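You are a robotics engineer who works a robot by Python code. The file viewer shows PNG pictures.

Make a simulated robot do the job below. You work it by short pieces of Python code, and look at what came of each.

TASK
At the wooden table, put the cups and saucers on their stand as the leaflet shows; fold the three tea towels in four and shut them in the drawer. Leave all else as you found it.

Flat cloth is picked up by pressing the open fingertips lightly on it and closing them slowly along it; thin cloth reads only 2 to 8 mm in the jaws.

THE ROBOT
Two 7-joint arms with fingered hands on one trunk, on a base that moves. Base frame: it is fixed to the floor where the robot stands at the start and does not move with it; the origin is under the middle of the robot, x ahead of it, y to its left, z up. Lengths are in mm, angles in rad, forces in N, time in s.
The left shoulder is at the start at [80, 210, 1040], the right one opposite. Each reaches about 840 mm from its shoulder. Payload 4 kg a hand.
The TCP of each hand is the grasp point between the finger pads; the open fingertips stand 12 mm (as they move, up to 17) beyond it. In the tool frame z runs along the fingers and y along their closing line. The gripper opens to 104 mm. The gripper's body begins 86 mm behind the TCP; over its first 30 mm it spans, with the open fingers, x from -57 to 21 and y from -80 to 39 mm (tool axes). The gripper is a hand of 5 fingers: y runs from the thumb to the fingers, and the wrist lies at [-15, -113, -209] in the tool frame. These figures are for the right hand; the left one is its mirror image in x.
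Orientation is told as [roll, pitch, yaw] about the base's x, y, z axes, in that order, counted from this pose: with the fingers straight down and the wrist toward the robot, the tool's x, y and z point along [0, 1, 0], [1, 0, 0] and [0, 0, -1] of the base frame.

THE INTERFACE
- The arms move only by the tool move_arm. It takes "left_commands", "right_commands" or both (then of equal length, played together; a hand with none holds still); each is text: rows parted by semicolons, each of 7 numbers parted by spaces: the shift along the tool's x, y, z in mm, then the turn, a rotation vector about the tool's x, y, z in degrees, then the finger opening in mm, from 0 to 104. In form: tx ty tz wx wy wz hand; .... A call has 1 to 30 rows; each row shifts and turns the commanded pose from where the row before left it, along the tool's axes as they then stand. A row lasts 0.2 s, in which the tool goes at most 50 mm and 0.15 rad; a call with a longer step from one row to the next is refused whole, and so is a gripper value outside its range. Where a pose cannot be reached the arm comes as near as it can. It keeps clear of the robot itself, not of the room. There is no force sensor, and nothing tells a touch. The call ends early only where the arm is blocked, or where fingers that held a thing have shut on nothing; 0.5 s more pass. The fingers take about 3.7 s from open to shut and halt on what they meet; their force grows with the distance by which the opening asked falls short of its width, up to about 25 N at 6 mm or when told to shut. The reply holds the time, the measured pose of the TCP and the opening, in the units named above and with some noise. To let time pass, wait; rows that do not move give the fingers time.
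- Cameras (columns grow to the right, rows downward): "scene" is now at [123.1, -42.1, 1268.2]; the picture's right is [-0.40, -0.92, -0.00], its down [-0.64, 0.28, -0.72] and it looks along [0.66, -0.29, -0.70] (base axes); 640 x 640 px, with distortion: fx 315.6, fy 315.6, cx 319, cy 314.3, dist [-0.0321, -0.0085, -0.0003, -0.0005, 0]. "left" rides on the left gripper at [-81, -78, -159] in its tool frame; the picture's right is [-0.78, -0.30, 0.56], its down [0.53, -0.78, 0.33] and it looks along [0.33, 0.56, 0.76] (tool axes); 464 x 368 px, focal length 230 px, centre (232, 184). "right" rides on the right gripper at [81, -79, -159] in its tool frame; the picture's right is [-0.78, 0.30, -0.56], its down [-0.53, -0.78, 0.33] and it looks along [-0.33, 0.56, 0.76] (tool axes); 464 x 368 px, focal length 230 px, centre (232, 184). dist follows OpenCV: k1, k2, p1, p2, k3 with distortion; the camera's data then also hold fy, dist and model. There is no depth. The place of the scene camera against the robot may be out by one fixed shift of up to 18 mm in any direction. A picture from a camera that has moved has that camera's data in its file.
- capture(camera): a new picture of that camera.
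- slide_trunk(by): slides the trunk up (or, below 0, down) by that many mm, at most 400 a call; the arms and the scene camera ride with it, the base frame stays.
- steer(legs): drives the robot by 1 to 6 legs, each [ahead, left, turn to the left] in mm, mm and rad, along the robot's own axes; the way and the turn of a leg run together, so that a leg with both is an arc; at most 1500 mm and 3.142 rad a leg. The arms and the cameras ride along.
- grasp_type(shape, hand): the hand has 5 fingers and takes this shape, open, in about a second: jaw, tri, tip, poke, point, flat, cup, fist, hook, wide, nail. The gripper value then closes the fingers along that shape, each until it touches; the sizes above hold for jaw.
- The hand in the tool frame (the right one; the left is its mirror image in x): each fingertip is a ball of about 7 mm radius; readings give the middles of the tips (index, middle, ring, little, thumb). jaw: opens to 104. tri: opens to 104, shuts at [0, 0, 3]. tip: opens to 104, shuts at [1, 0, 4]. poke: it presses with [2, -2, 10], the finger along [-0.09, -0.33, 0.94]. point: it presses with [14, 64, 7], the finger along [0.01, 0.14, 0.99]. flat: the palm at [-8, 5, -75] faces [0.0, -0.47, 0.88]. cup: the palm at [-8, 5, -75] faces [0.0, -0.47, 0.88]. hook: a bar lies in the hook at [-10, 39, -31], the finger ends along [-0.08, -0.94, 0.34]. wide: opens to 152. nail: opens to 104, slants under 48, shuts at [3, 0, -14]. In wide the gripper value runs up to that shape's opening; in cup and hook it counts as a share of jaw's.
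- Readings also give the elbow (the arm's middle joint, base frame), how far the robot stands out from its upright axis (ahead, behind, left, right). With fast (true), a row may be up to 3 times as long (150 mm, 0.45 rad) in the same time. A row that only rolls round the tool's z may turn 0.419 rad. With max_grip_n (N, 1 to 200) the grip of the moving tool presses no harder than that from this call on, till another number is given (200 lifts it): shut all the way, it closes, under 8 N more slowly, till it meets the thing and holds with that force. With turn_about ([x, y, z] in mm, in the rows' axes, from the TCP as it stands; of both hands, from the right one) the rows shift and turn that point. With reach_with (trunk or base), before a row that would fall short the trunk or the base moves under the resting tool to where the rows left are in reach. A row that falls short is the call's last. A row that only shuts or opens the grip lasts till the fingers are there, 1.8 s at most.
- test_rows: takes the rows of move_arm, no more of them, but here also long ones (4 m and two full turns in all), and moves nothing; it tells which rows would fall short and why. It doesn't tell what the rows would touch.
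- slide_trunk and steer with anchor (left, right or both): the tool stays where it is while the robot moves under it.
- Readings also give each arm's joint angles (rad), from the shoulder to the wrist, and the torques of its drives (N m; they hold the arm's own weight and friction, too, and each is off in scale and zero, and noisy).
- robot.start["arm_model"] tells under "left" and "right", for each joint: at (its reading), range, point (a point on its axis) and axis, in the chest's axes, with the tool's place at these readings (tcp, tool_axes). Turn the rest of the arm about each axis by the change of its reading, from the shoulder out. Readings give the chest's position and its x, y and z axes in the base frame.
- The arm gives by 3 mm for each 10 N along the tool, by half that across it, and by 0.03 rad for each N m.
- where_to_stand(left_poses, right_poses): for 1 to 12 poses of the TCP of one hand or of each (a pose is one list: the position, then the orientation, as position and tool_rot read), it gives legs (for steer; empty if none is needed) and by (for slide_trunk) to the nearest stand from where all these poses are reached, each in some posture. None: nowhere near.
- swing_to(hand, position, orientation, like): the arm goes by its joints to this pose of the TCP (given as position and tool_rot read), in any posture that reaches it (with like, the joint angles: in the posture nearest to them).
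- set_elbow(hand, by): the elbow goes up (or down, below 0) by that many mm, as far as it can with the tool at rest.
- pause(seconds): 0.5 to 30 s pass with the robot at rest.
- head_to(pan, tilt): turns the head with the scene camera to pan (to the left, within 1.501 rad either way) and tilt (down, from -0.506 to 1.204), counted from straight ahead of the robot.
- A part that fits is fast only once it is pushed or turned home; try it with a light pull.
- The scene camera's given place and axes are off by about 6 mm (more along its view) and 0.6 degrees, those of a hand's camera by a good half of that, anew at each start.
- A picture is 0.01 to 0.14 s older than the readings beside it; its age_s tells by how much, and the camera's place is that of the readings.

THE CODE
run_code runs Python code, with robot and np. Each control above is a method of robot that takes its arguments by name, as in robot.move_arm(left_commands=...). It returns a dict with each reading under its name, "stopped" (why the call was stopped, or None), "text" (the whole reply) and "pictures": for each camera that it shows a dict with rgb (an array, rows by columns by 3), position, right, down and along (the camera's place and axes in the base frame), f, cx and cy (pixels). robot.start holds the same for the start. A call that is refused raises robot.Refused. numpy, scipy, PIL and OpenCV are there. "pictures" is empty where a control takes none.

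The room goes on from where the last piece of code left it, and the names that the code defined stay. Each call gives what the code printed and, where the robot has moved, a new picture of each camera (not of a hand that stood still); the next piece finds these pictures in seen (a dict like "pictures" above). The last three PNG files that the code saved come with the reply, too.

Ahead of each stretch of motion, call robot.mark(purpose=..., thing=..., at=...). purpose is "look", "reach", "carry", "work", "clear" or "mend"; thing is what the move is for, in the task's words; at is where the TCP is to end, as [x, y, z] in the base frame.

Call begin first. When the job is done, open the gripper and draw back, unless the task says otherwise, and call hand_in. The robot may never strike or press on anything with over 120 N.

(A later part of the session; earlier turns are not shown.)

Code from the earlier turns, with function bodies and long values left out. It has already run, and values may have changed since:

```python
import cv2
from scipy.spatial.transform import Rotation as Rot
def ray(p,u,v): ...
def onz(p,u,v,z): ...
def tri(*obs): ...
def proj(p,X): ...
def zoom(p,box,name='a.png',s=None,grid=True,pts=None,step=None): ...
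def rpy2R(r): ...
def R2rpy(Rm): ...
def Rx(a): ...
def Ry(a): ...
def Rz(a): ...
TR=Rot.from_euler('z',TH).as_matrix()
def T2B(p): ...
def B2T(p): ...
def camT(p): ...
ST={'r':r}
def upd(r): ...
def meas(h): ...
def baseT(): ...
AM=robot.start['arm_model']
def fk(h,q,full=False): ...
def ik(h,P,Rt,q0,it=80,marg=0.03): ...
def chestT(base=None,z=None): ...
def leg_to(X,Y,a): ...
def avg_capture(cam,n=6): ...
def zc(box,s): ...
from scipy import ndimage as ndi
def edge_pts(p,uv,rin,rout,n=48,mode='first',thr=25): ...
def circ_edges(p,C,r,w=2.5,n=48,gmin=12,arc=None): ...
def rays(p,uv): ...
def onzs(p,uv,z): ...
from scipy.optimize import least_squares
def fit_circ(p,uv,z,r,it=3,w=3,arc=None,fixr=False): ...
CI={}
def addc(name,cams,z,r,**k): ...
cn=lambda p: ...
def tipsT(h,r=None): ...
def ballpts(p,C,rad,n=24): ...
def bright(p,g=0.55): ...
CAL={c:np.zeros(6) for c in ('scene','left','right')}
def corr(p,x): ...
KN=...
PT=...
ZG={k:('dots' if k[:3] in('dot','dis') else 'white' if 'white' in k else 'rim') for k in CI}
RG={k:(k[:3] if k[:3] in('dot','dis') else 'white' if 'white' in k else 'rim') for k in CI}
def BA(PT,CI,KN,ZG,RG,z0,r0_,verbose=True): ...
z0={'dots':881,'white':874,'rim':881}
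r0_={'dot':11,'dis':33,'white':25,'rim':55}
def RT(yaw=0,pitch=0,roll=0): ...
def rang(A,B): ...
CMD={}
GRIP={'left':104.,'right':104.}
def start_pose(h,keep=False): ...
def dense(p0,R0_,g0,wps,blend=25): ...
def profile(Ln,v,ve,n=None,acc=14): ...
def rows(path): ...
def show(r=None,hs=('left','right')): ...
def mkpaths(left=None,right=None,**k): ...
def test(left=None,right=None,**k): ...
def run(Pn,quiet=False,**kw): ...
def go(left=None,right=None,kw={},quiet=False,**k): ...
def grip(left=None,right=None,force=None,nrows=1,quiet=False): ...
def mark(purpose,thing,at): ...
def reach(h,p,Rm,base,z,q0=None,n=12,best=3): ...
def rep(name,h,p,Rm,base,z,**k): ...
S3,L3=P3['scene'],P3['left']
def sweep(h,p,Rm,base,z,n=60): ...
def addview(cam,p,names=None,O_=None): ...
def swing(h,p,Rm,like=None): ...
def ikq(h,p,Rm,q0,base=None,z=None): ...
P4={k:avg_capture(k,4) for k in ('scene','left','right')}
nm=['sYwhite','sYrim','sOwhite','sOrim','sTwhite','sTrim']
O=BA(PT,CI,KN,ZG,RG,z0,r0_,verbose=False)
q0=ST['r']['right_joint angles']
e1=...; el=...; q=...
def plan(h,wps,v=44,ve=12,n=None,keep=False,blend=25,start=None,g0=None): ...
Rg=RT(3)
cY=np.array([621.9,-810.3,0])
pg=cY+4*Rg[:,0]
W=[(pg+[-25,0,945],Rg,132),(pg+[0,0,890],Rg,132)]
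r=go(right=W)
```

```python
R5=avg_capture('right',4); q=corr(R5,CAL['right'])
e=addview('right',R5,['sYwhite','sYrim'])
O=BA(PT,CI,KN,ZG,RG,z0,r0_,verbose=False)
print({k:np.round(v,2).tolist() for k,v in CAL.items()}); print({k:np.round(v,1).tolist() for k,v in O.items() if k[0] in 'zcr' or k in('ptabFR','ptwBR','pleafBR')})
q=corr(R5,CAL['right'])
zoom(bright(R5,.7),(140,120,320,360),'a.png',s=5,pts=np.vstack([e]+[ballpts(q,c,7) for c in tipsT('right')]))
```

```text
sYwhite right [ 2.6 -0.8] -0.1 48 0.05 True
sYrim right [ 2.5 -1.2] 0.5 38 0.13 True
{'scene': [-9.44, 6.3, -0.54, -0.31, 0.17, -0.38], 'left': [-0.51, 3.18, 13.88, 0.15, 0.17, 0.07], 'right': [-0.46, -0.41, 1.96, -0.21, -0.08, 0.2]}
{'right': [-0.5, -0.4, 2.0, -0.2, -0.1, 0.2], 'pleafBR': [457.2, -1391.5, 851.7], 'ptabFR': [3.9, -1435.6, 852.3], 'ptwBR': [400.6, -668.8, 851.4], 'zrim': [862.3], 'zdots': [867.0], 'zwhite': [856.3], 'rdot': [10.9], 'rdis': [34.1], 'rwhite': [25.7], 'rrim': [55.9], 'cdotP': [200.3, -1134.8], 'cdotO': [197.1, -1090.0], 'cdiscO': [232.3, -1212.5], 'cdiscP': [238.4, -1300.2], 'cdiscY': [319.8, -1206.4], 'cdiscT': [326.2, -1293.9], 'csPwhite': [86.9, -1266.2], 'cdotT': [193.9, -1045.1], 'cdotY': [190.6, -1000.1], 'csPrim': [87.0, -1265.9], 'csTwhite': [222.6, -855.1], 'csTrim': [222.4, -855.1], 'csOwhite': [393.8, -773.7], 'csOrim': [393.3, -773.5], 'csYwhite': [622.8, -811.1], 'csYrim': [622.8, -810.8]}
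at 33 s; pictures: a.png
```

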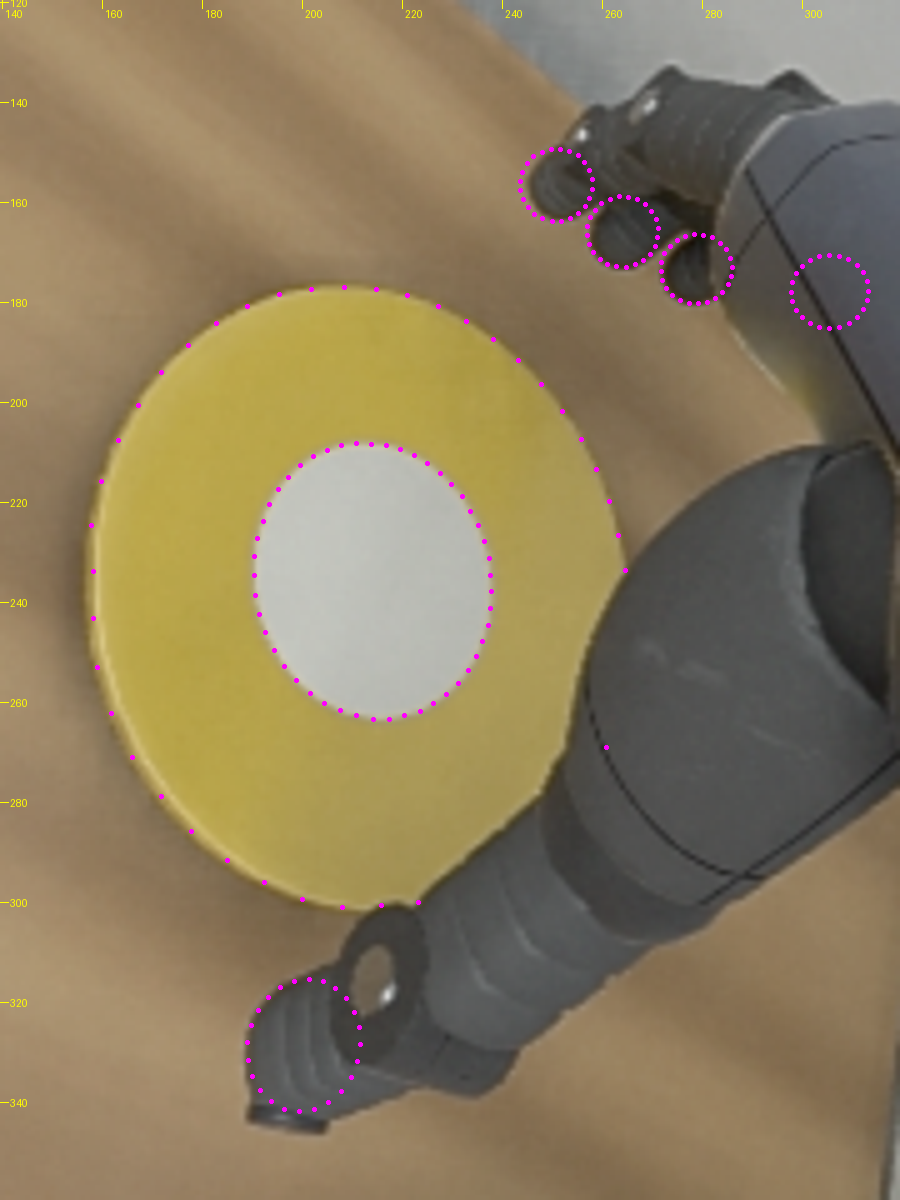

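```python
pg=np.array([623,-811,0])+4*Rg[:,0]
mark('reach','yellow saucer',pg+[0,0,861])
go(right=[(pg+[0,0,861],Rg,126)],v=14,ve=6)
r=grip(right=90,force=12,nrows=2)
```

```text
t 34.4 stopped: None base [-258.298, -693.468, 0.635] chest z 1160.0
  right [ 622.1 -806.8  861.3] rpy [0.1 0.1 2.9] w 127.6 wide elbow [ 209. -874. 1071.] q [0.79, 1.31, -0.87, 0.33, 0.8, -0.89, 0.06] err [-0.7  0.2  0.3] 0.2
t 35.5 stopped: None base [-258.201, -693.442, 0.635] chest z 1160.0
  right [ 622.2 -806.8  861.3] rpy [0.1 0.1 2.9] w 114.2 wide elbow [ 209. -874. 1071.] q [0.79, 1.31, -0.87, 0.33, 0.8, -0.89, 0.06] err [-0.6  0.2  0.3] 0.2
   tips [[6.6, 64.7, -1.3], [-10.6, 63.5, 1.9], [-28.0, 59.9, -1.0], [-42.9, 58.4, -20.1], [-0.1, -57.3, 1.1]]
at 36 s; pictures: scene, right
```

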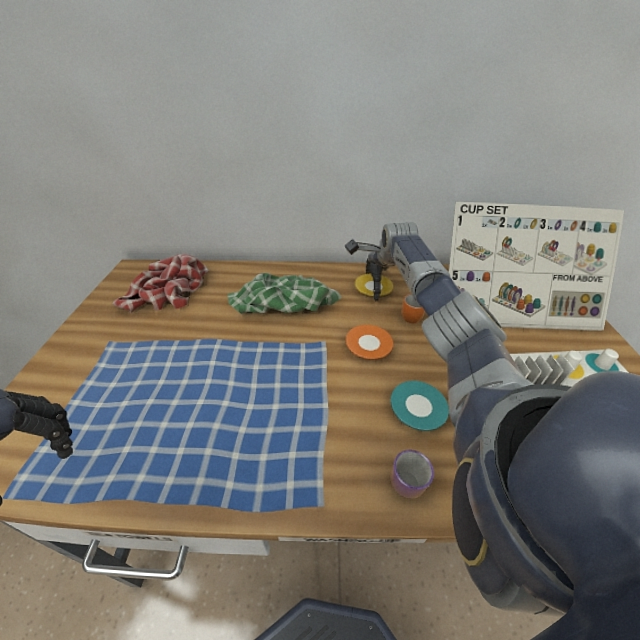

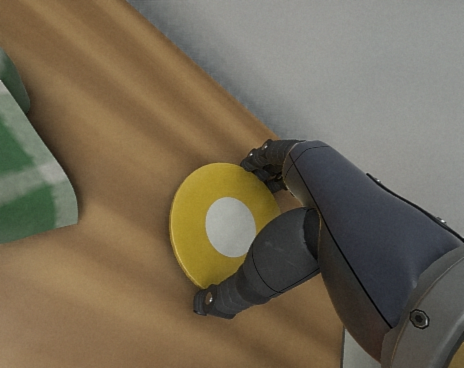

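```python
def basis(n):
    n=np.array(n,float)/np.linalg.norm(n); a=np.cross(n,[0.31,0.57,0.76]); a/=np.linalg.norm(a); return n,a,np.cross(n,a)
def circ3(C,n,r,m=48):
    n,a,b=basis(n); t=np.linspace(0,2*np.pi,m,endpoint=False); return np.array(C)+r*(np.cos(t)[:,None]*a+np.sin(t)[:,None]*b)
def edges3(p,C,n,r,w,gmin=10,ok=None,m=60):
    img=p['rgb'].astype(float); Q=proj(p,circ3(C,n,r,m)); cen=Q.mean(0); out=[]
    for i,q in enumerate(Q):
        t=Q[(i+1)%m]-Q[i-1]; t/=np.linalg.norm(t); nn=np.array([t[1],-t[0]])
        if nn@(q-cen)<0: nn=-nn
        s=np.arange(-w-3,w+3.01,0.25); u=q[0]+s*nn[0]; v=q[1]+s*nn[1]
        if u.min()<1 or v.min()<1 or u.max()>img.shape[1]-2 or v.max()>img.shape[0]-2: continue
        c=np.stack([ndi.map_coordinates(img[...,k],[v,u],order=3,prefilter=False) for k in range(3)],1)
        g=np.linalg.norm(ndi.gaussian_filter1d(c,1.5,axis=0,order=1),axis=1)*4
        g[np.abs(s)>w]=0
        if ok is not None:
            for j in np.nonzero(g>=gmin)[0]:
                if not ok(c[max(0,j-9)],c[min(len(c)-1,j+9)]): g[j]=0
        j=np.argmax(g)
        if g[j]<gmin or abs(s[j])>=w-0.01: continue
        out.append(q+s[j]*nn)
    return np.array(out).reshape(-1,2)
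HUE={'Y':(42,62),'T':(160,195),'O':(8,26),'P':(255,295)}
def hsv(c):
    h=cv2.cvtColor(np.float32(np.array(c)/255.).reshape(1,1,3),cv2.COLOR_RGB2HSV)[0,0]; return h
def iscol(c,col,smin=.3):
    h,s,v=hsv(c); return HUE[col][0]<=h<=HUE[col][1] and s>smin and v>.12
def fit_saucer(pics,C,n,col,ws=(8,5,3,2),face=True,name=None):
    """C: centre of the rim circle, n: normal out of the face"""
    C=np.array(C,float); n=np.array(n,float)/np.linalg.norm(n)
    for w in ws:
        data=[]
        for p in pics:
            E=edges3(p,C,n,55.9,w,ok=lambda a,b:iscol(a,col) and not iscol(b,col) and hsv(b)[2]>.22); data.append((p,E,0,55.9))
            if (p['position']-C)@n>20:
                E=edges3(p,C-6*n,n,25.7,w,ok=lambda a,b:hsv(a)[1]<.2 and hsv(a)[2]>.35 and iscol(b,col)); data.append((p,E,-6,25.7))
        n0,a,b=basis(n); C0=C.copy()
        def res(x):
            nn=n0+x[3]*a+x[4]*b; nn/=np.linalg.norm(nn); o=[(x[:3]-C0)/30,x[3:]/.5]
            for p,E,off,r_ in data:
                if len(E)==0: continue
                Q=proj(p,circ3(x[:3]+off*nn,nn,r_,180)); d=np.linalg.norm(E[:,None]-Q[None],axis=2); j=d.argmin(1)
                t=Q[(j+1)%180]-Q[j-1]; t/=np.linalg.norm(t,axis=1)[:,None]; e=E-Q[j]; o.append(e[:,0]*t[:,1]-e[:,1]*t[:,0])
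            return np.concatenate(o)
        s=least_squares(res,np.r_[C,0,0],loss='cauchy',f_scale=.7,x_scale=[1,1,1,.02,.02]); C=s.x[:3]; n=n0+s.x[3]*a+s.x[4]*b; n/=np.linalg.norm(n)
    print('saucer',C,np.round(n,3).tolist(),'pts',[len(d[1]) for d in data],'res %.2f'%np.median(np.abs(s.fun)))
    if name:
        for p,nm_ in zip(pics,name):
            Q=proj(p,circ3(C,n,55.9)); lo=np.maximum(Q.min(0)-25,0).astype(int); hi=np.minimum(Q.max(0)+25,p['rgb'].shape[1::-1]).astype(int)
            if (hi-lo).min()>5: zoom(bright(p,.7),(*lo,*hi),nm_+'.png',s=max(1,int(700/(hi-lo).max())),pts=np.vstack([Q,proj(p,circ3(C-6*n,n,25.7,24))]))
    return C,n
def pic(c,n=3): return corr(avg_capture(c,n),CAL[c])
def intool(h,C,n=None):
    p,Rm=meas(h); return ((C-p)@Rm, None if n is None else n@Rm)
C,n=fit_saucer([pic('right')],(624,-811,862.3),(0,0,1),'Y',name='a'); print(intool('right',C,n))
mark('carry','yellow saucer',pg+[-5,0,885])
go(right=[(pg+[-3,0,885],Rg)],v=8,ve=8)
C,n=fit_saucer([pic('right')],C+[-3,0,24],n,'Y',name='b'); print(intool('right',C,n), ST['r']['right_fingertips'])
```

```text
saucer [ 626.2 -809.8  862.9] [-0.001, 0.003, 1.0] pts [29, 53] res 0.02
(array([-3.3,  3.8, -1.6]), array([ 0., -0., -1.]))
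t 36.6 stopped: None base [-258.201, -693.442, 0.635] chest z 1159.6
  right [ 620.  -807.   885.4] rpy [-0.4  0.2  3.4] w 109.6 wide elbow [ 210. -884. 1079.] q [0.83, 1.34, -0.92, 0.4, 0.83, -0.95, 0.09] err [0.2 0.  0.4] 0.6
saucer [ 622.  -810.6  885. ] [-0.015, 0.058, 0.998] pts [27, 51] res 0.21
(array([-3.7,  1.8,  0.4]), array([ 0.1, -0. , -1. ])) [[6.3, 60.8, 0.0], [-12.5, 61.3, 2.4], [-27.7, 57.7, 0.9], [-42.9, 54.1, -17.4], [0.0, -59.2, 2.2]]
at 37 s; pictures: scene, right, a.png, b.png
```

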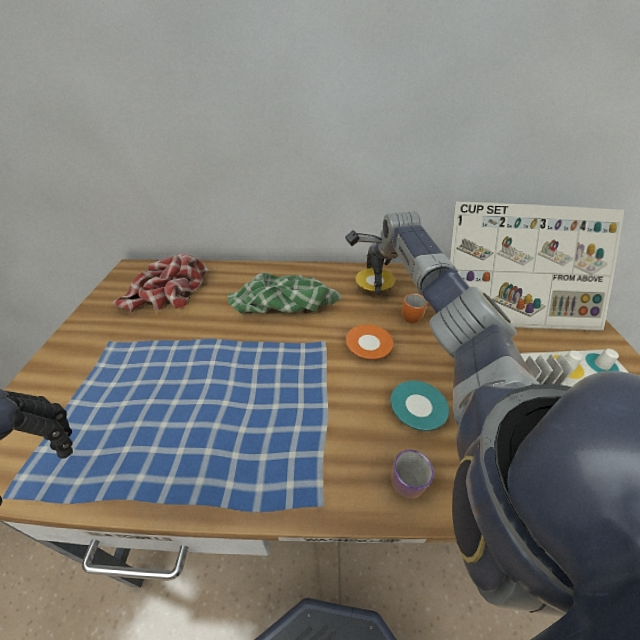

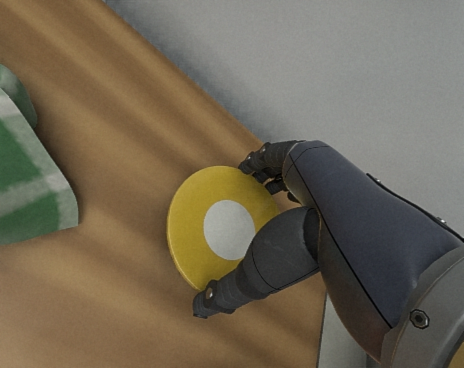

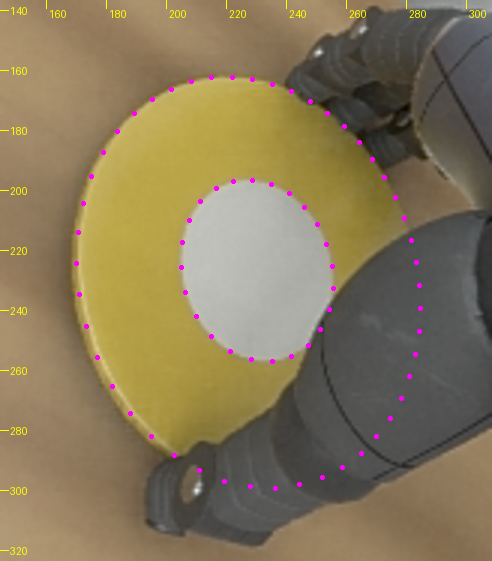

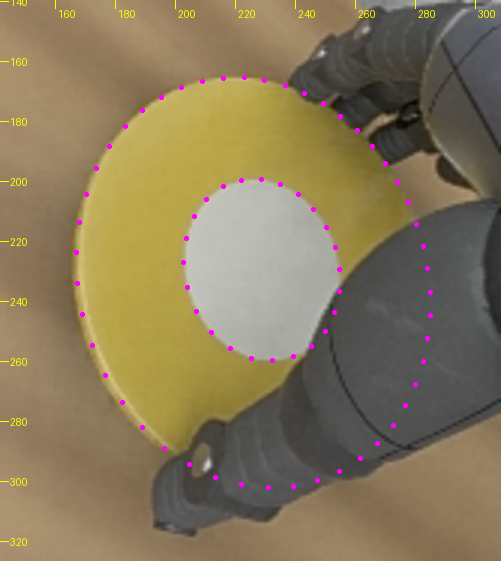

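```python
def sim(h,wps,q0=None,base=None,z=None,start=None,every=3,**k):
    q=np.array(ST['r'][h+'_joint angles'] if q0 is None else q0,float); P=plan(h,wps,start=start,**k); rg=np.array(AM[h]['range'])
    for i,(p,Rm,g) in enumerate(P[1:]):
        q,e1,e2,el=ikq(h,p,Rm,q,base,z)
        if i%every==every-1 or i==len(P)-2 or e1>2: print('  ',i,p.round(),'q',np.round(q,2).tolist(),'el',el.round(),'m %.2f'%min((q-rg[:,0]).min(),(rg[:,1]-q).min()),'ERR %.0f'%e1 if e1>2 else '')
    return q
def rel(p,b=None):
    b=baseT() if b is None else b; return np.array([b[0],b[1],0])+Rz(np.degrees(b[2]))@np.array(p,float)
mark('carry','yellow saucer',(150,-1030,1040))
upd(robot.slide_trunk(by=120)); CMD.clear(); show()
C,n=fit_saucer([pic('right')],C+[0,0,120],n,'Y'); print(intool('right',C,n), ST['r']['right_fingertips'])
hb=np.degrees(baseT()[2])
W=[(rel((420,-130,1040)),RT(hb+4,0,90))]
sim('right',W,v=35); test(right=W,v=35)
```

```text
t 38.8 stopped: None base [-258.298, -693.468, 0.635] chest z 1278.5
  left [  -7.4 -345.9 1169.3] rpy [ -0.    0.3 -32.8] w 60.2 jaw elbow [-320. -189. 1197.] q [0.87, 1.33, -0.95, 1.89, 1.68, -1.6, -0.23] err  
  right [ 619.9 -807.2 1003.5] rpy [-0.4  0.2  3.4] w 106.4 wide elbow [ 210. -885. 1198.] q [0.83, 1.34, -0.93, 0.41, 0.83, -0.95, 0.09] err  
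saucer [ 622.2 -810.7 1002.2] [-0.012, 0.098, 0.995] pts [31, 49] res 0.02
(array([-3.6,  2. ,  1.3]), array([ 0.1, -0. , -1. ])) [[5.5, 62.4, 0.7], [-11.6, 60.9, 3.3], [-27.7, 57.7, 0.9], [-42.9, 54.1, -17.4], [0.0, -59.2, 2.2]]
   2 [ 557. -772. 1008.] q [0.98, 1.2, -0.88, 0.77, 0.93, -1.13, 0.15] el [ 181. -922. 1158.] m 0.73 
   5 [ 470. -724. 1015.] q [1.12, 1.0, -0.81, 1.1, 1.1, -1.29, 0.2] el [ 139. -941. 1107.] m 0.72 
   8 [ 384. -675. 1022.] q [1.2, 0.78, -0.77, 1.34, 1.27, -1.38, 0.23] el [  90. -934. 1056.] m 0.63 
   11 [ 297. -627. 1029.] q [1.26, 0.52, -0.77, 1.52, 1.41, -1.42, 0.23] el [  31. -906. 1012.] m 0.58 
   14 [ 211. -579. 1036.] q [1.3, 0.22, -0.79, 1.62, 1.53, -1.46, 0.17] el [ -40. -857.  983.] m 0.54 
   17 [ 157. -549. 1040.] q [1.32, 0.01, -0.81, 1.65, 1.57, -1.5, 0.09] el [ -89. -819.  979.] m 0.50 
18 rows: every row is in reach
right fingertips at the last pose, as now bent (base frame): [[751.0, -484.0, 1046.0], [750.0, -483.0, 1029.0], [748.0, -487.0, 1012.0], [752.0, -504.0, 997.0], [641.0, -535.0, 1039.0]]
at 39 s; pictures: scene, right, left
```

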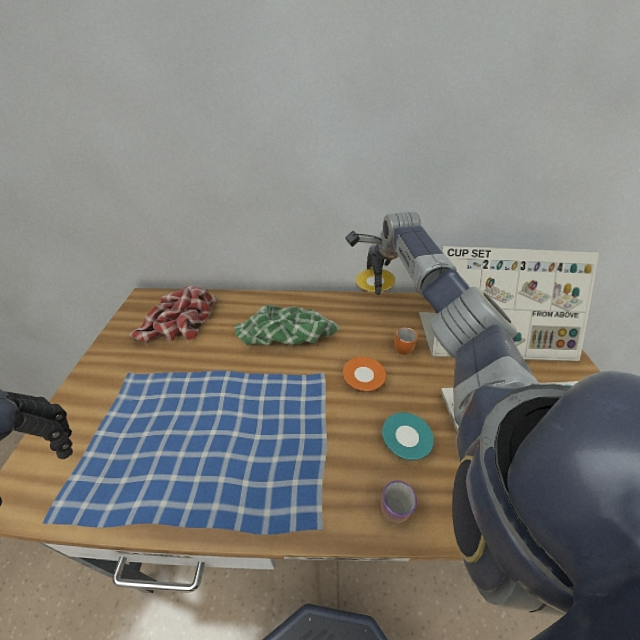

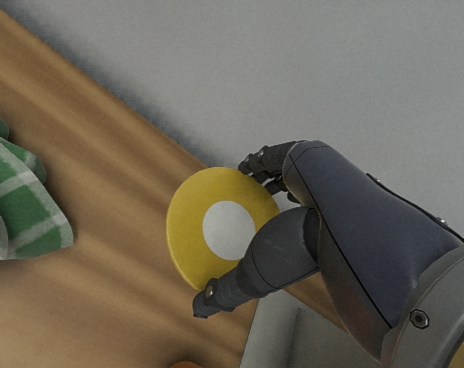

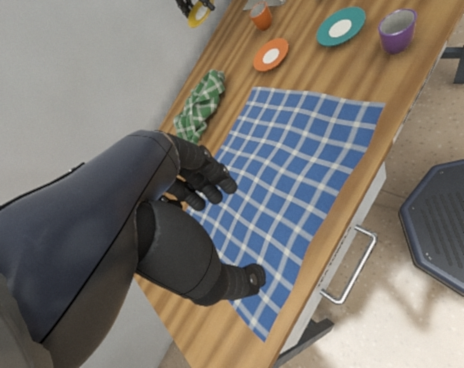

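```python
mark('carry','yellow saucer',rel((420,-130,1040)))
WR=[(rel((640,-380,1030)),RT(22,0,55)),(rel((420,-130,1040)),RT(hb+4,0,92))]
WL=[(rel((420,-60,1170)),RT(hb-80),48),(rel((420,-125,1135)),RT(hb-86),48)]
print(rel((640,-380,1030)))
t=test(left=WL,right=WR,v=40)
if 'every row' in t['text']:
    go(left=WL,right=WR,v=40)
    p,Rm=meas('right'); C,n=fit_saucer([pic('right',1)],p+Rm@[-3.6,2,1.5],Rm@[.1,0,-1],'Y',name='a'); print(intool('right',C,n), ST['r']['right_fingertips'])
```

```text
[ 482.4 -619.8 1030. ]
20 rows: every row is in reach
left fingertips at the last pose, as now bent (base frame): [[703.0, -544.0, 1132.0], [718.0, -537.0, 1132.0], [733.0, -531.0, 1136.0], [749.0, -526.0, 1148.0], [676.0, -474.0, 1133.0]]
right fingertips at the last pose, as now bent (base frame): [[751.0, -484.0, 1046.0], [750.0, -482.0, 1029.0], [748.0, -486.0, 1012.0], [751.0, -502.0, 996.0], [641.0, -534.0, 1039.0]]
STOPPED stopped in row 8 (right hand): the held thing left the tool; the commanded pose is now the measured one
t 40.9 stopped: stopped in row 8 (right hand): the held thing left the tool; the commanded pose is now the measured one base [-258.298, -693.468, 0.635] chest z 1280.3
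  left [  58.7 -424.9 1170.6] rpy [ -0.2   0.1 -38.4] w 48.0 jaw elbow [-231. -199. 1219.] q [0.56, 1.4, -1.03, 1.8, 1.59, -1.5, -0.12] err [-95.3 120.1  35.6] 11.2
  right [ 514.6 -663.1 1025.8] rpy [42.3  1.1 17.6] w 91.0 wide elbow [ 164. -899. 1112.] q [0.94, 1.03, -0.64, 0.82, 1.29, -1.15, 0.0] err [ 357.7 -114.1  -14.2] 54.2
saucer [ 513.4 -667.1  994.1] [0.403, 0.146, 0.904] pts [0, 23] res 0.22
(array([-23.9,  -1.8,  21.2]), array([ 0.6,  0.4, -0.7])) [[6.2, 52.0, 3.7], [-11.3, 51.7, 4.4], [-28.8, 52.3, -0.1], [-43.4, 52.6, -17.2], [-0.5, -53.7, 2.6]]
at 41 s; pictures: scene, right, left, a.png
```

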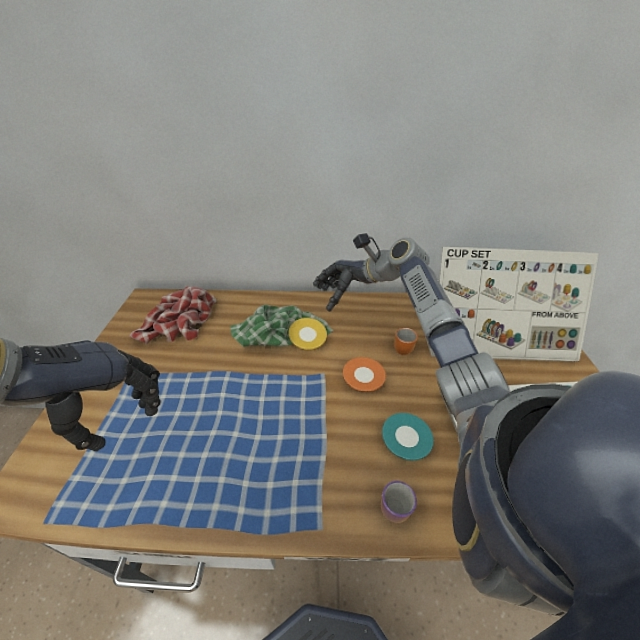

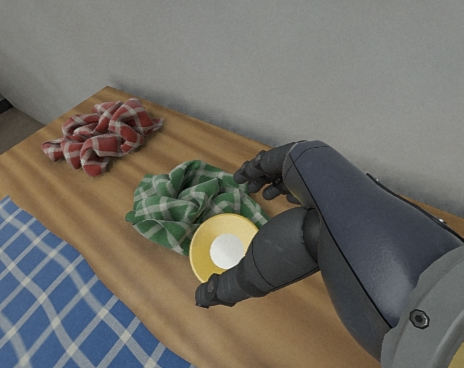

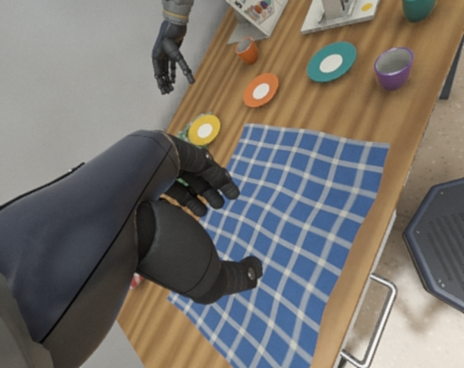

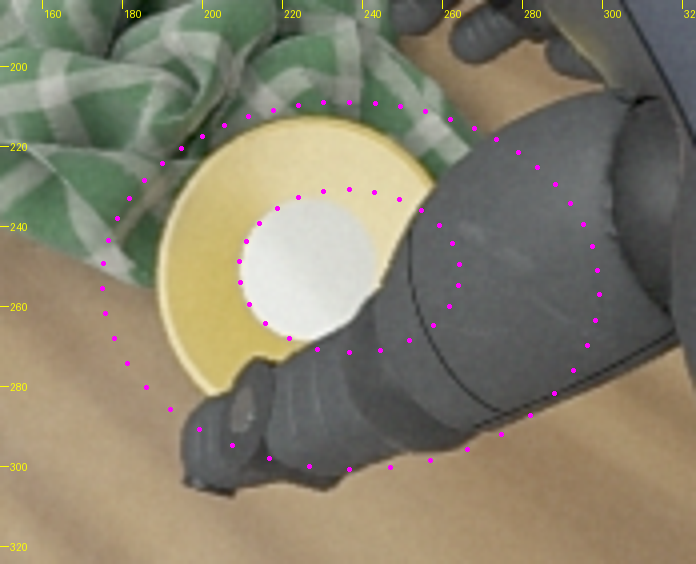

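```python
CMD.clear(); GRIP['right']=90; GRIP['left']=48
Q={c:pic(c,3) for c in ('scene','left','right')}
C0,e=tri((Q['scene'],308,333),(Q['left'],205,129.5),(Q['right'],226,251)); print(C0,e)
best=None
for n0 in ((-.5,0,.85),(-.4,-.3,.85),(-.4,.3,.85)):
    C,n=fit_saucer([Q['scene'],Q['left']],C0+6*np.array(n0),n0,'Y',ws=(4,3,2))
C,n=fit_saucer([Q['scene'],Q['left'],Q['right']],C,n,'Y',ws=(4,3,2),name='abc')
print('tilt',np.degrees(np.arccos(n[2])),'lowest',circ3(C,n,55.9)[:,2].min())
```

```text
[ 530.1 -621.3  868.2] [1.3, 1.4, 0.7]
saucer [ 531.  -619.9  871.4] [-0.188, -0.087, 0.978] pts [59, 60, 57, 60] res 0.21
saucer [ 530.9 -619.9  871.4] [-0.187, -0.087, 0.978] pts [59, 60, 57, 60] res 0.22
saucer [ 530.9 -619.9  871.4] [-0.187, -0.088, 0.978] pts [59, 60, 57, 60] res 0.22
saucer [ 530.9 -619.9  871.5] [-0.189, -0.09, 0.978] pts [59, 60, 57, 60, 35, 43] res 0.02
tilt 12.065456077547562 lowest 859.785149777068
at 41 s; pictures: a.png, b.png, c.png
```

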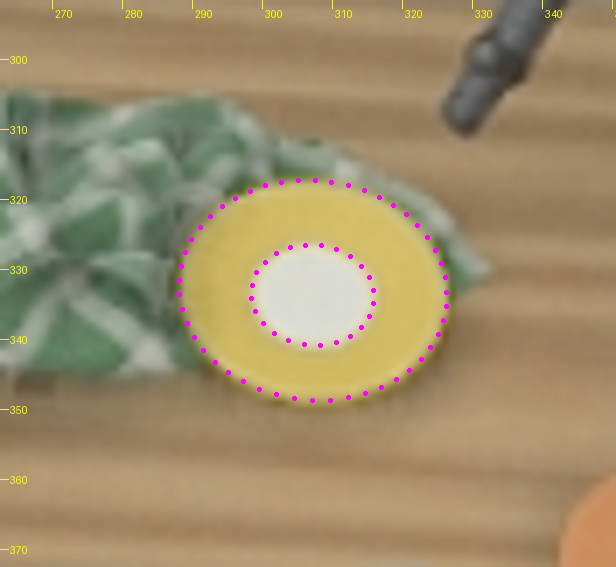

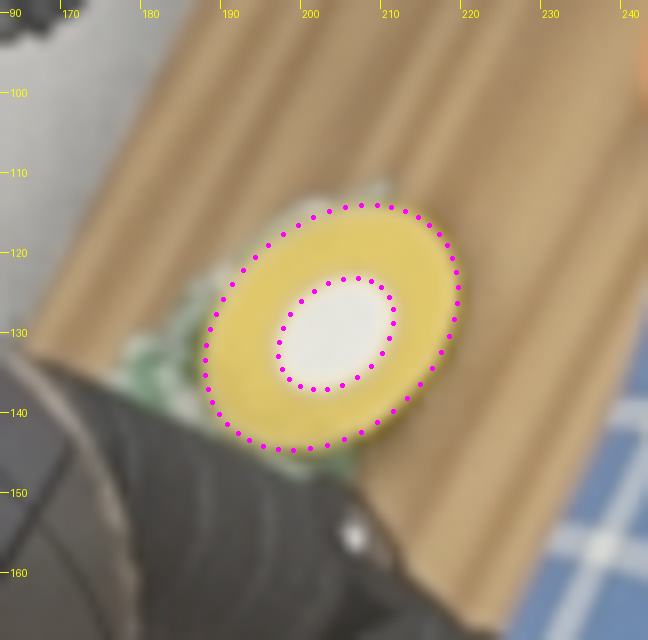

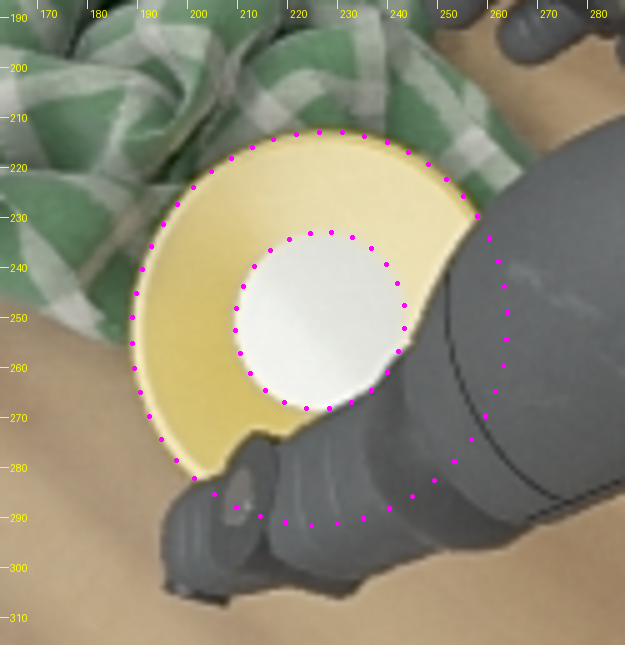

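```python
Cy,ny=C.copy(),n.copy()
mark('mend','yellow saucer: draw it off the towel',(489,-640,864))
r=upd(robot.grasp_type(shape='poke',hand='right')); GRIP['right']=r['right_gripper_width']; print(r['right_gripper_width'],r['right_fingertips'])
Rp=RT(22); TIP=np.array([2,-2,10.])
d=np.array([ny[0],ny[1],0]); d/=np.linalg.norm(d); print(d)
pt=np.array([Cy[0],Cy[1],0])+44*d
W=[(pt+[0,0,900]-Rp@TIP,Rp),(pt+[0,0,872]-Rp@TIP,Rp)]
test(right=W); go(right=W); print(ST['r']['right_fingertips'])
Q={c:pic(c,2) for c in ('scene','right')}
zoom(bright(Q['right'],.7),(120,80,400,360),'a.png',s=3,pts=np.vstack([ballpts(Q['right'],c,7) for c in tipsT('right')]))
```

```text
0.0 [[2.4, 4.3, 3.8], [-9.3, -4.2, -42.1], [-24.7, -6.2, -50.8], [-36.8, -8.5, -55.7], [11.2, 1.1, -38.0]]
[-0.9 -0.4  0. ]
9 rows: every row is in reach
right fingertips at the last pose, as now bent (base frame): [[1000.0, -685.0, 878.0], [994.0, -697.0, 923.0], [993.0, -713.0, 933.0], [993.0, -725.0, 937.0], [996.0, -677.0, 920.0]]
t 44.9 stopped: None base [-258.201, -693.442, 0.635] chest z 1280.9
  right [ 493.9 -639.1  882.5] rpy [ 0.1 -0.1 22. ] w 0.0 poke elbow [ 149. -875. 1085.] q [0.83, 0.89, -1.02, 0.97, 0.57, -0.92, 0.26] err [0.  0.9 0.5] 0.2
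[[2.5, 0.4, 3.0], [-8.4, -3.2, -47.0], [-25.5, -6.8, -53.9], [-36.9, -8.8, -61.3], [5.6, -3.1, -41.3]]
at 45 s; pictures: scene, right, a.png
```

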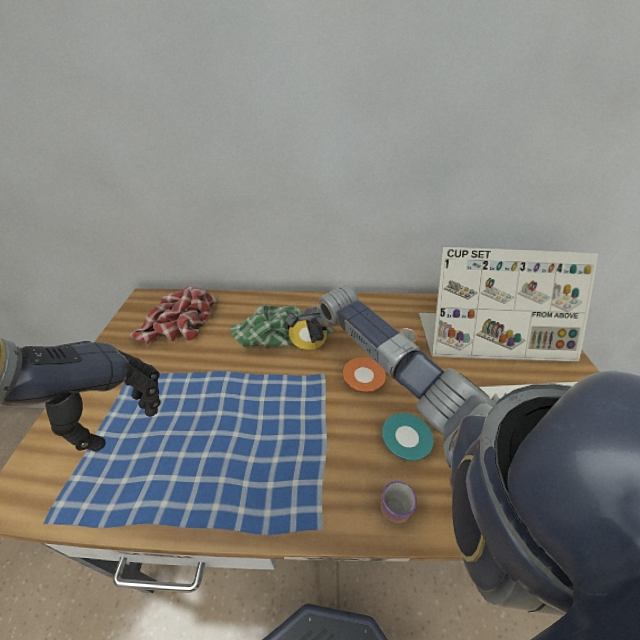

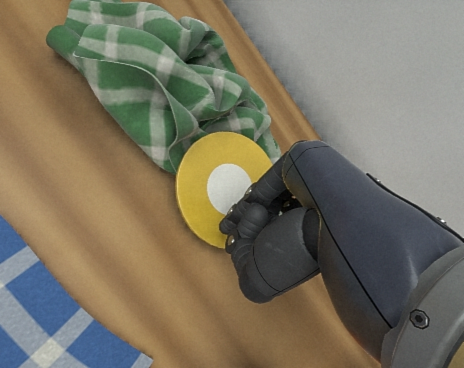

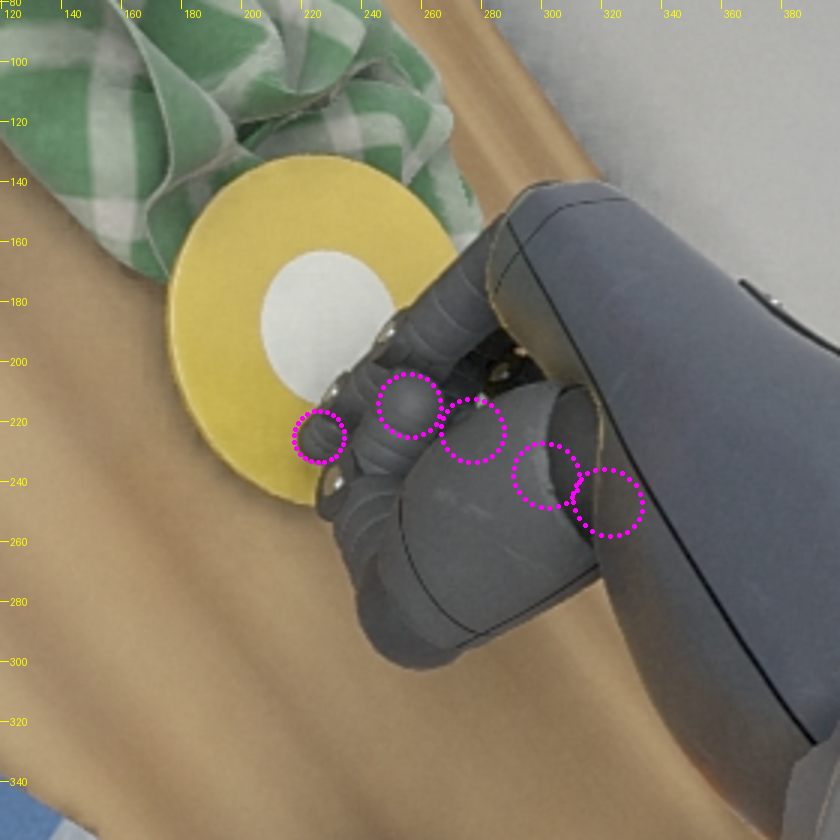

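```python
TIP=np.array([2.5,0.4,10.]); pt=np.array([Cy[0],Cy[1],0])+45*d
mark('mend','yellow saucer: draw it off the towel',pt+[-55,-40,864])
go(right=[(pt+[0,0,854.5]-Rp@TIP,Rp)],v=7,ve=5); print(ST['r']['right_fingertips'][0],ST['r']['right_joint torques'])
C,n=fit_saucer([pic('right',2),pic('scene',2)],Cy,ny,'Y',name='a'); print('tilt',np.degrees(np.arccos(n[2])),'lowest',circ3(C,n,55.9)[:,2].min())
```

```text
t 45.9 stopped: None base [-258.201, -693.442, 0.635] chest z 1281.0
  right [ 491.4 -641.1  868. ] rpy [ 0.1 -0.5 22. ] w 0.0 poke elbow [ 143. -875. 1079.] q [0.83, 0.87, -1.02, 0.95, 0.56, -0.87, 0.25] err [0.5 0.7 3.5] 0.5
[2.5, 0.2, 2.6] [0.09, 10.33, 1.74, 3.32, -0.1, 0.06, -0.12]
saucer [ 526.8 -622.7  876.2] [-0.385, -0.175, 0.906] pts [35, 38, 30, 27] res 0.03
tilt 25.024923100894053 lowest 852.5623980056173
at 46 s; pictures: scene, right, a.png
```

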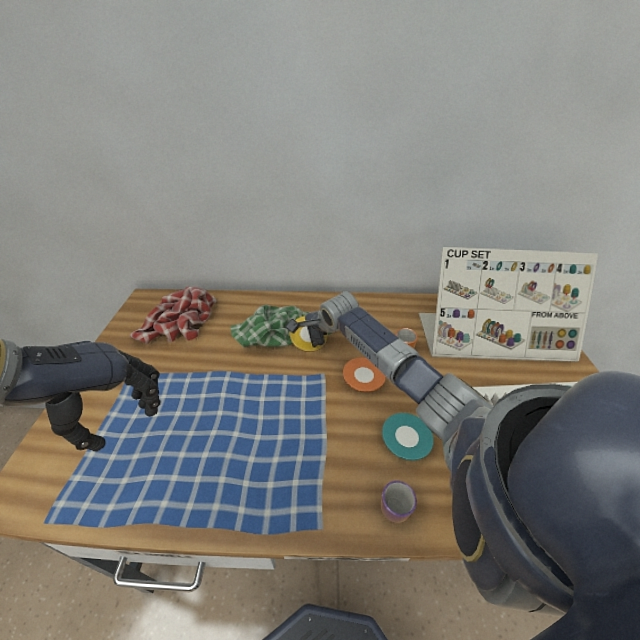

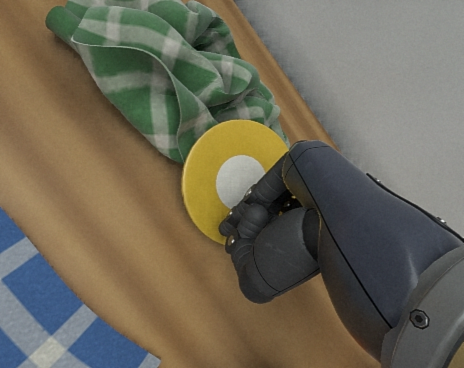

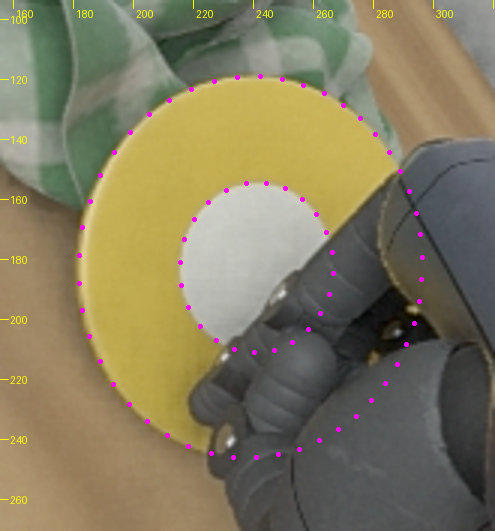

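```python
p0=CMD['right'][0].copy(); dd=np.array([-.82,-.57,0])
go(right=[(p0+dd*10+[0,0,1],Rp),(p0+dd*72+[0,0,-1.5],Rp)],v=10,ve=8,keep=True,blend=5); print(ST['r']['right_fingertips'][0],ST['r']['right_joint torques'])
```

```text
t 48.0 stopped: None base [-258.201, -693.442, 0.635] chest z 1280.5
  right [ 431.8 -682.1  863.5] rpy [ 0.1 -0.2 22. ] w 0.0 poke elbow [  84. -911. 1042.] q [1.1, 0.68, -1.11, 1.28, 0.46, -0.98, 0.23] err [-0.   0.7  0.5] 0.2
[2.8, -1.0, 3.0] [-0.17, 10.99, 2.84, 5.5, -0.02, 0.65, 0.0]
at 48 s; pictures: scene, right
```

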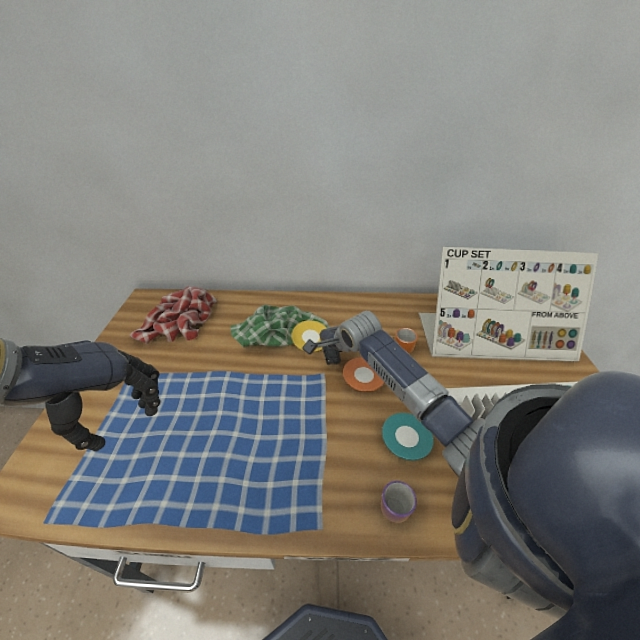

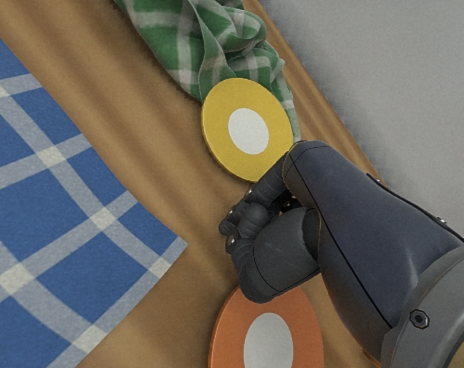

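```python
Q={c:pic(c,3) for c in ('scene','left','right')}
C0,e=tri((Q['scene'],310,336),(Q['right'],249,131)); print(C0,e)
Cy,ny=fit_saucer([Q['scene'],Q['right']],C0+6*ny,ny,'Y',ws=(5,3,2)); print('tilt',np.degrees(np.arccos(ny[2])),'lowest',circ3(Cy,ny,55.9)[:,2].min())
zoom(bright(Q['right'],.7),(110,0,330,220),'a.png',s=5); zoom(bright(Q['scene'],.8),(220,290,350,370),'b.png',s=9); zoom(bright(Q['left'],.8),(150,90,260,170),'c.png',s=9)
```

```text
[ 523.5 -628.2  864.4] [0.3, 0.3]
saucer [ 523.4 -628.6  870. ] [-0.169, -0.073, 0.983] pts [40, 43, 47, 60] res 0.25
tilt 10.585516732611282 lowest 859.7271027393955
at 48 s; pictures: a.png, b.png, c.png
```

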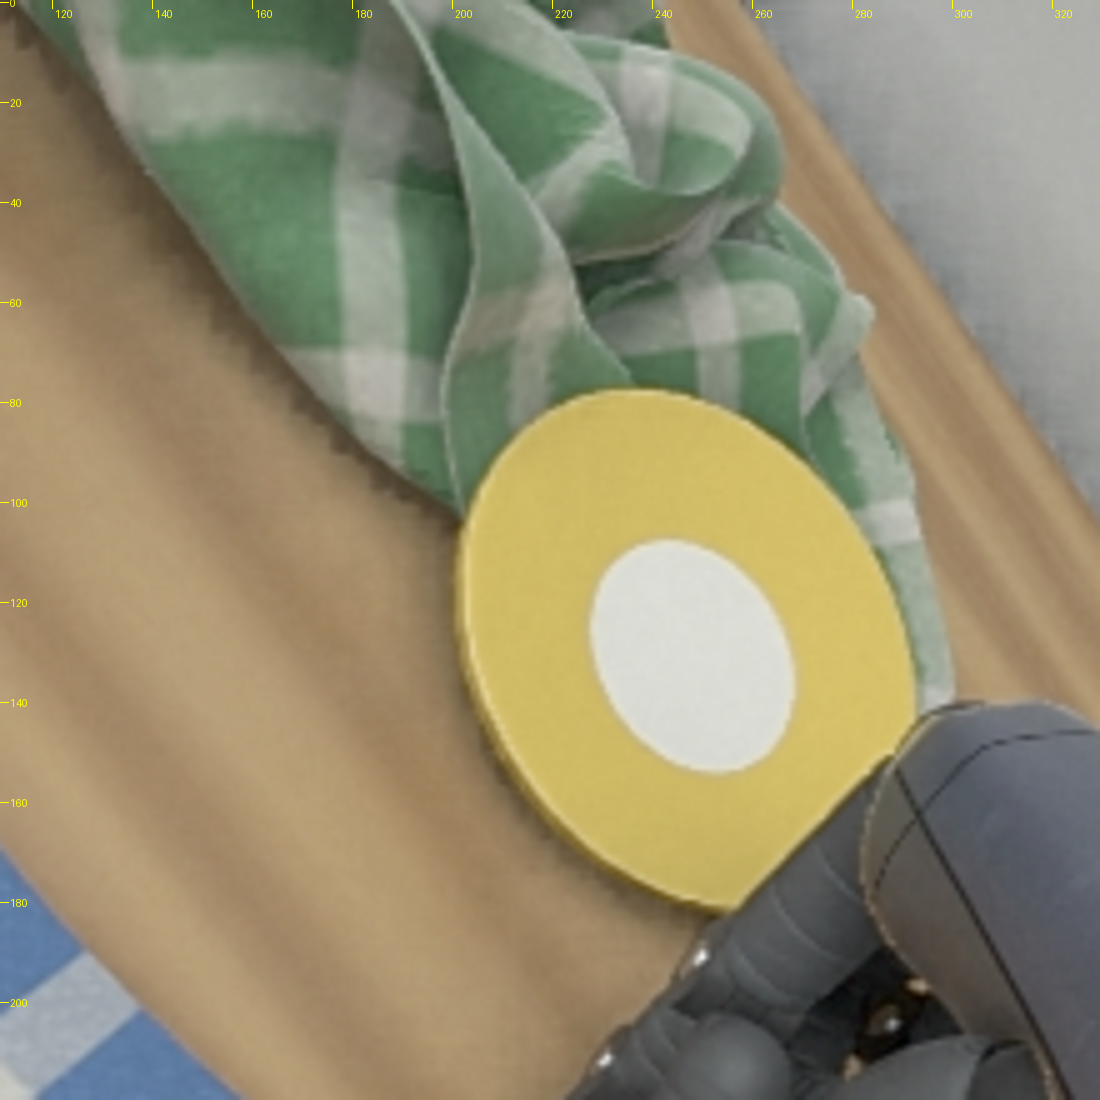

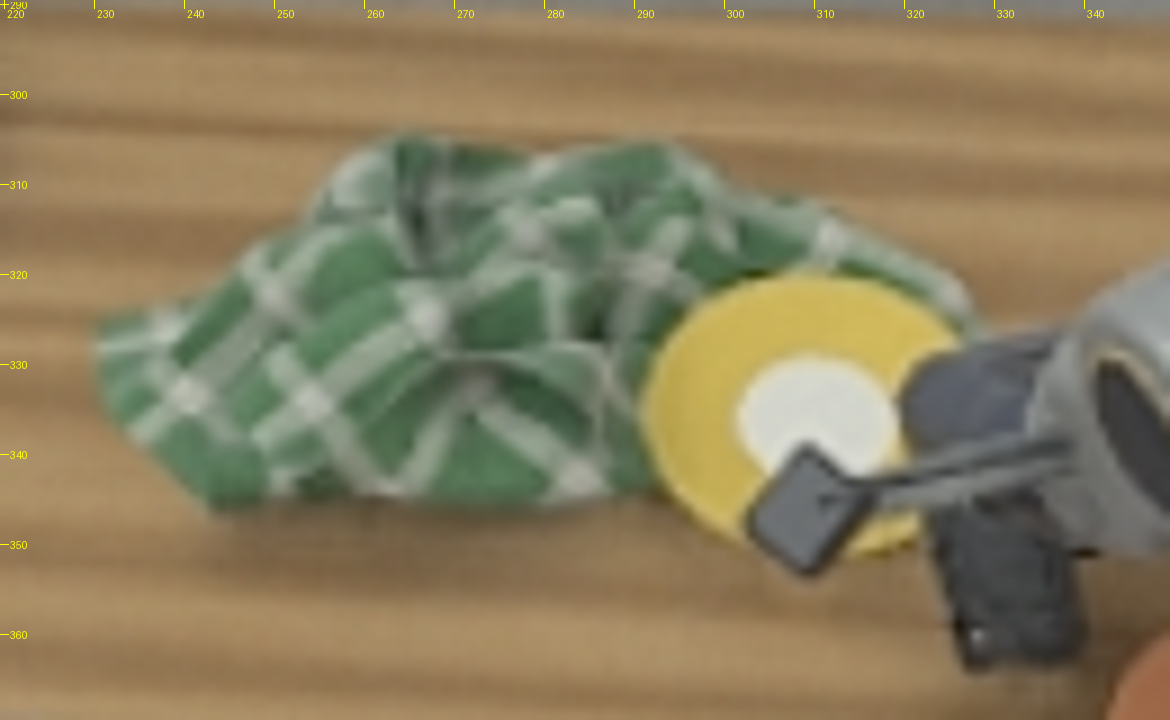

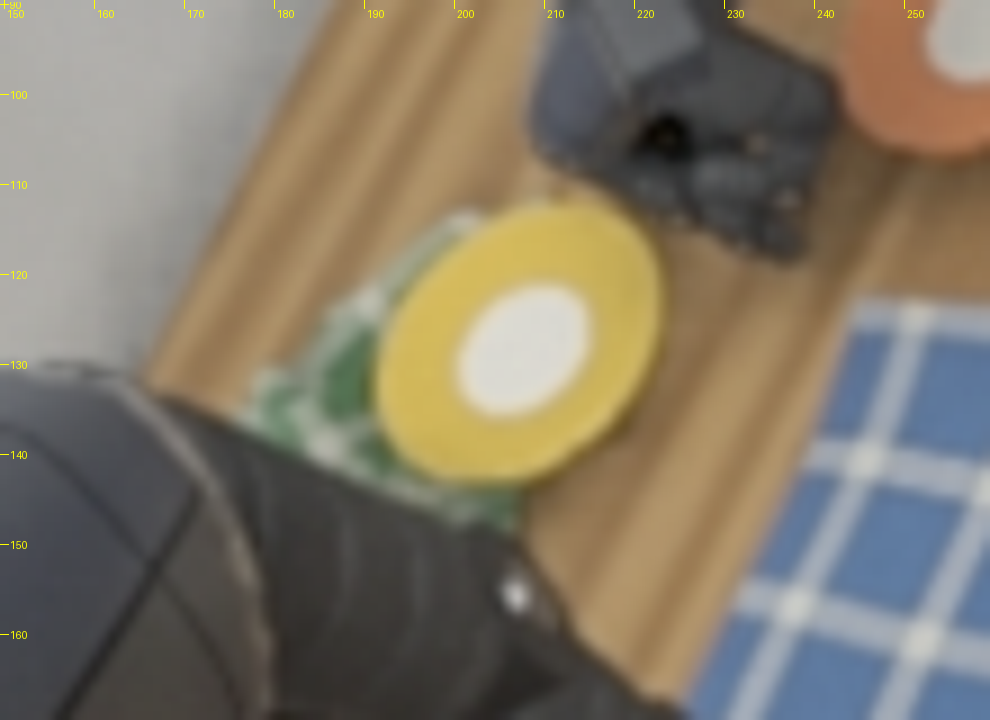

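```python
BALL=np.array([2.5,0,3.]); Rp=RT(15)
b0=np.array([Cy[0]+55+10,Cy[1]-2,873.])
mark('mend','yellow saucer: draw it off the towel',b0+[-70,0,-10])
p0=meas('right')[0]
W=[(p0+[0,0,45],Rp),(b0+[0,0,38]-Rp@BALL,Rp),(b0-Rp@BALL,Rp)]
t=test(right=W,blend=15)
if 'every row' in t['text']:
    go(right=W,blend=15,ve=6)
    go(right=[(b0+[-38,0,-7]-Rp@BALL,Rp)],v=10,ve=8)
    Q={c:pic(c,2) for c in ('left','right')}
    C,n=fit_saucer([Q['left'],Q['right']],Cy+[-33,0,-4],ny,'Y',ws=(8,5,3,2),name='ab'); print('tilt',np.degrees(np.arccos(n[2])),'lowest',circ3(C,n,55.9)[:,2].min())
```

```text
9 rows: right hand would fall short: row 9 (row 9: joint 4 at its end (1 is at the shoulder); short by 7.0 mm and 0.0 rad; the last pose is in reach with the trunk moved by -50.0 mm; with reach_with the robot looks for a place from which the rows are in reach)
right fingertips at the last pose, as now bent (base frame): [[1089.0, -704.0, 872.0], [1086.0, -716.0, 922.0], [1083.0, -732.0, 930.0], [1081.0, -744.0, 936.0], [1087.0, -701.0, 916.0]]
at 48 s; pictures: scene
```

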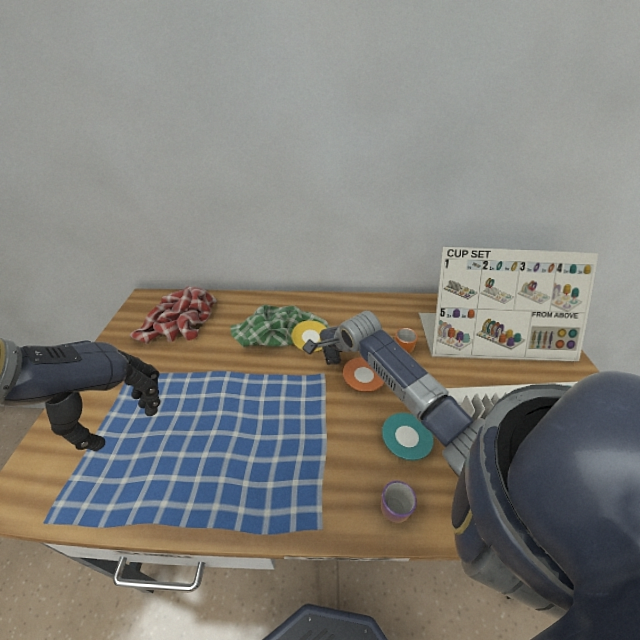

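```python
Rp=RT(15,-12)
W=[(p0+[0,0,45],RT(20,-3)),(b0+[0,0,38]-Rp@BALL,Rp),(b0-Rp@BALL,Rp)]
t=test(right=W,blend=15)
if 'every row' in t['text']:
    go(right=W,blend=15,ve=6)
    go(right=[(b0+[-38,0,-7]-Rp@BALL,Rp)],v=10,ve=8)
    Q={c:pic(c,2) for c in ('left','right')}
    C,n=fit_saucer([Q['left'],Q['right']],Cy+[-33,0,-4],ny,'Y',ws=(8,5,3,2),name='ab'); print('tilt',np.degrees(np.arccos(n[2])),'lowest',circ3(C,n,55.9)[:,2].min())
```

```text
9 rows: every row is in reach
right fingertips at the last pose, as now bent (base frame): [[1089.0, -704.0, 872.0], [1076.0, -716.0, 920.0], [1071.0, -732.0, 927.0], [1068.0, -744.0, 933.0], [1078.0, -701.0, 914.0]]
t 50.1 stopped: None base [-258.298, -693.468, 0.635] chest z 1280.0
  right [ 588.8 -633.   874.7] rpy [ -0.2 -11.7  15.2] w 0.0 poke elbow [ 177. -823. 1111.] q [0.61, 1.01, -0.91, 0.49, 0.51, -0.51, 0.32] err [ 0.4  0.2 -1.2] 0.4
t 51.4 stopped: None base [-258.201, -693.442, 0.635] chest z 1280.3
  right [ 549.8 -633.8  869.5] rpy [  0.2 -12.   15. ] w 0.0 poke elbow [ 151. -854. 1082.] q [0.74, 0.89, -0.99, 0.78, 0.35, -0.61, 0.48] err [-0.6 -0.7  0.6] 0.2
saucer [ 489.6 -631.9  864.3] [-0.071, -0.017, 0.997] pts [56, 60, 30, 60] res 0.03
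tilt 4.1796298697970515 lowest 860.1937293607099
at 51 s; pictures: scene, right, a.png, b.png
```

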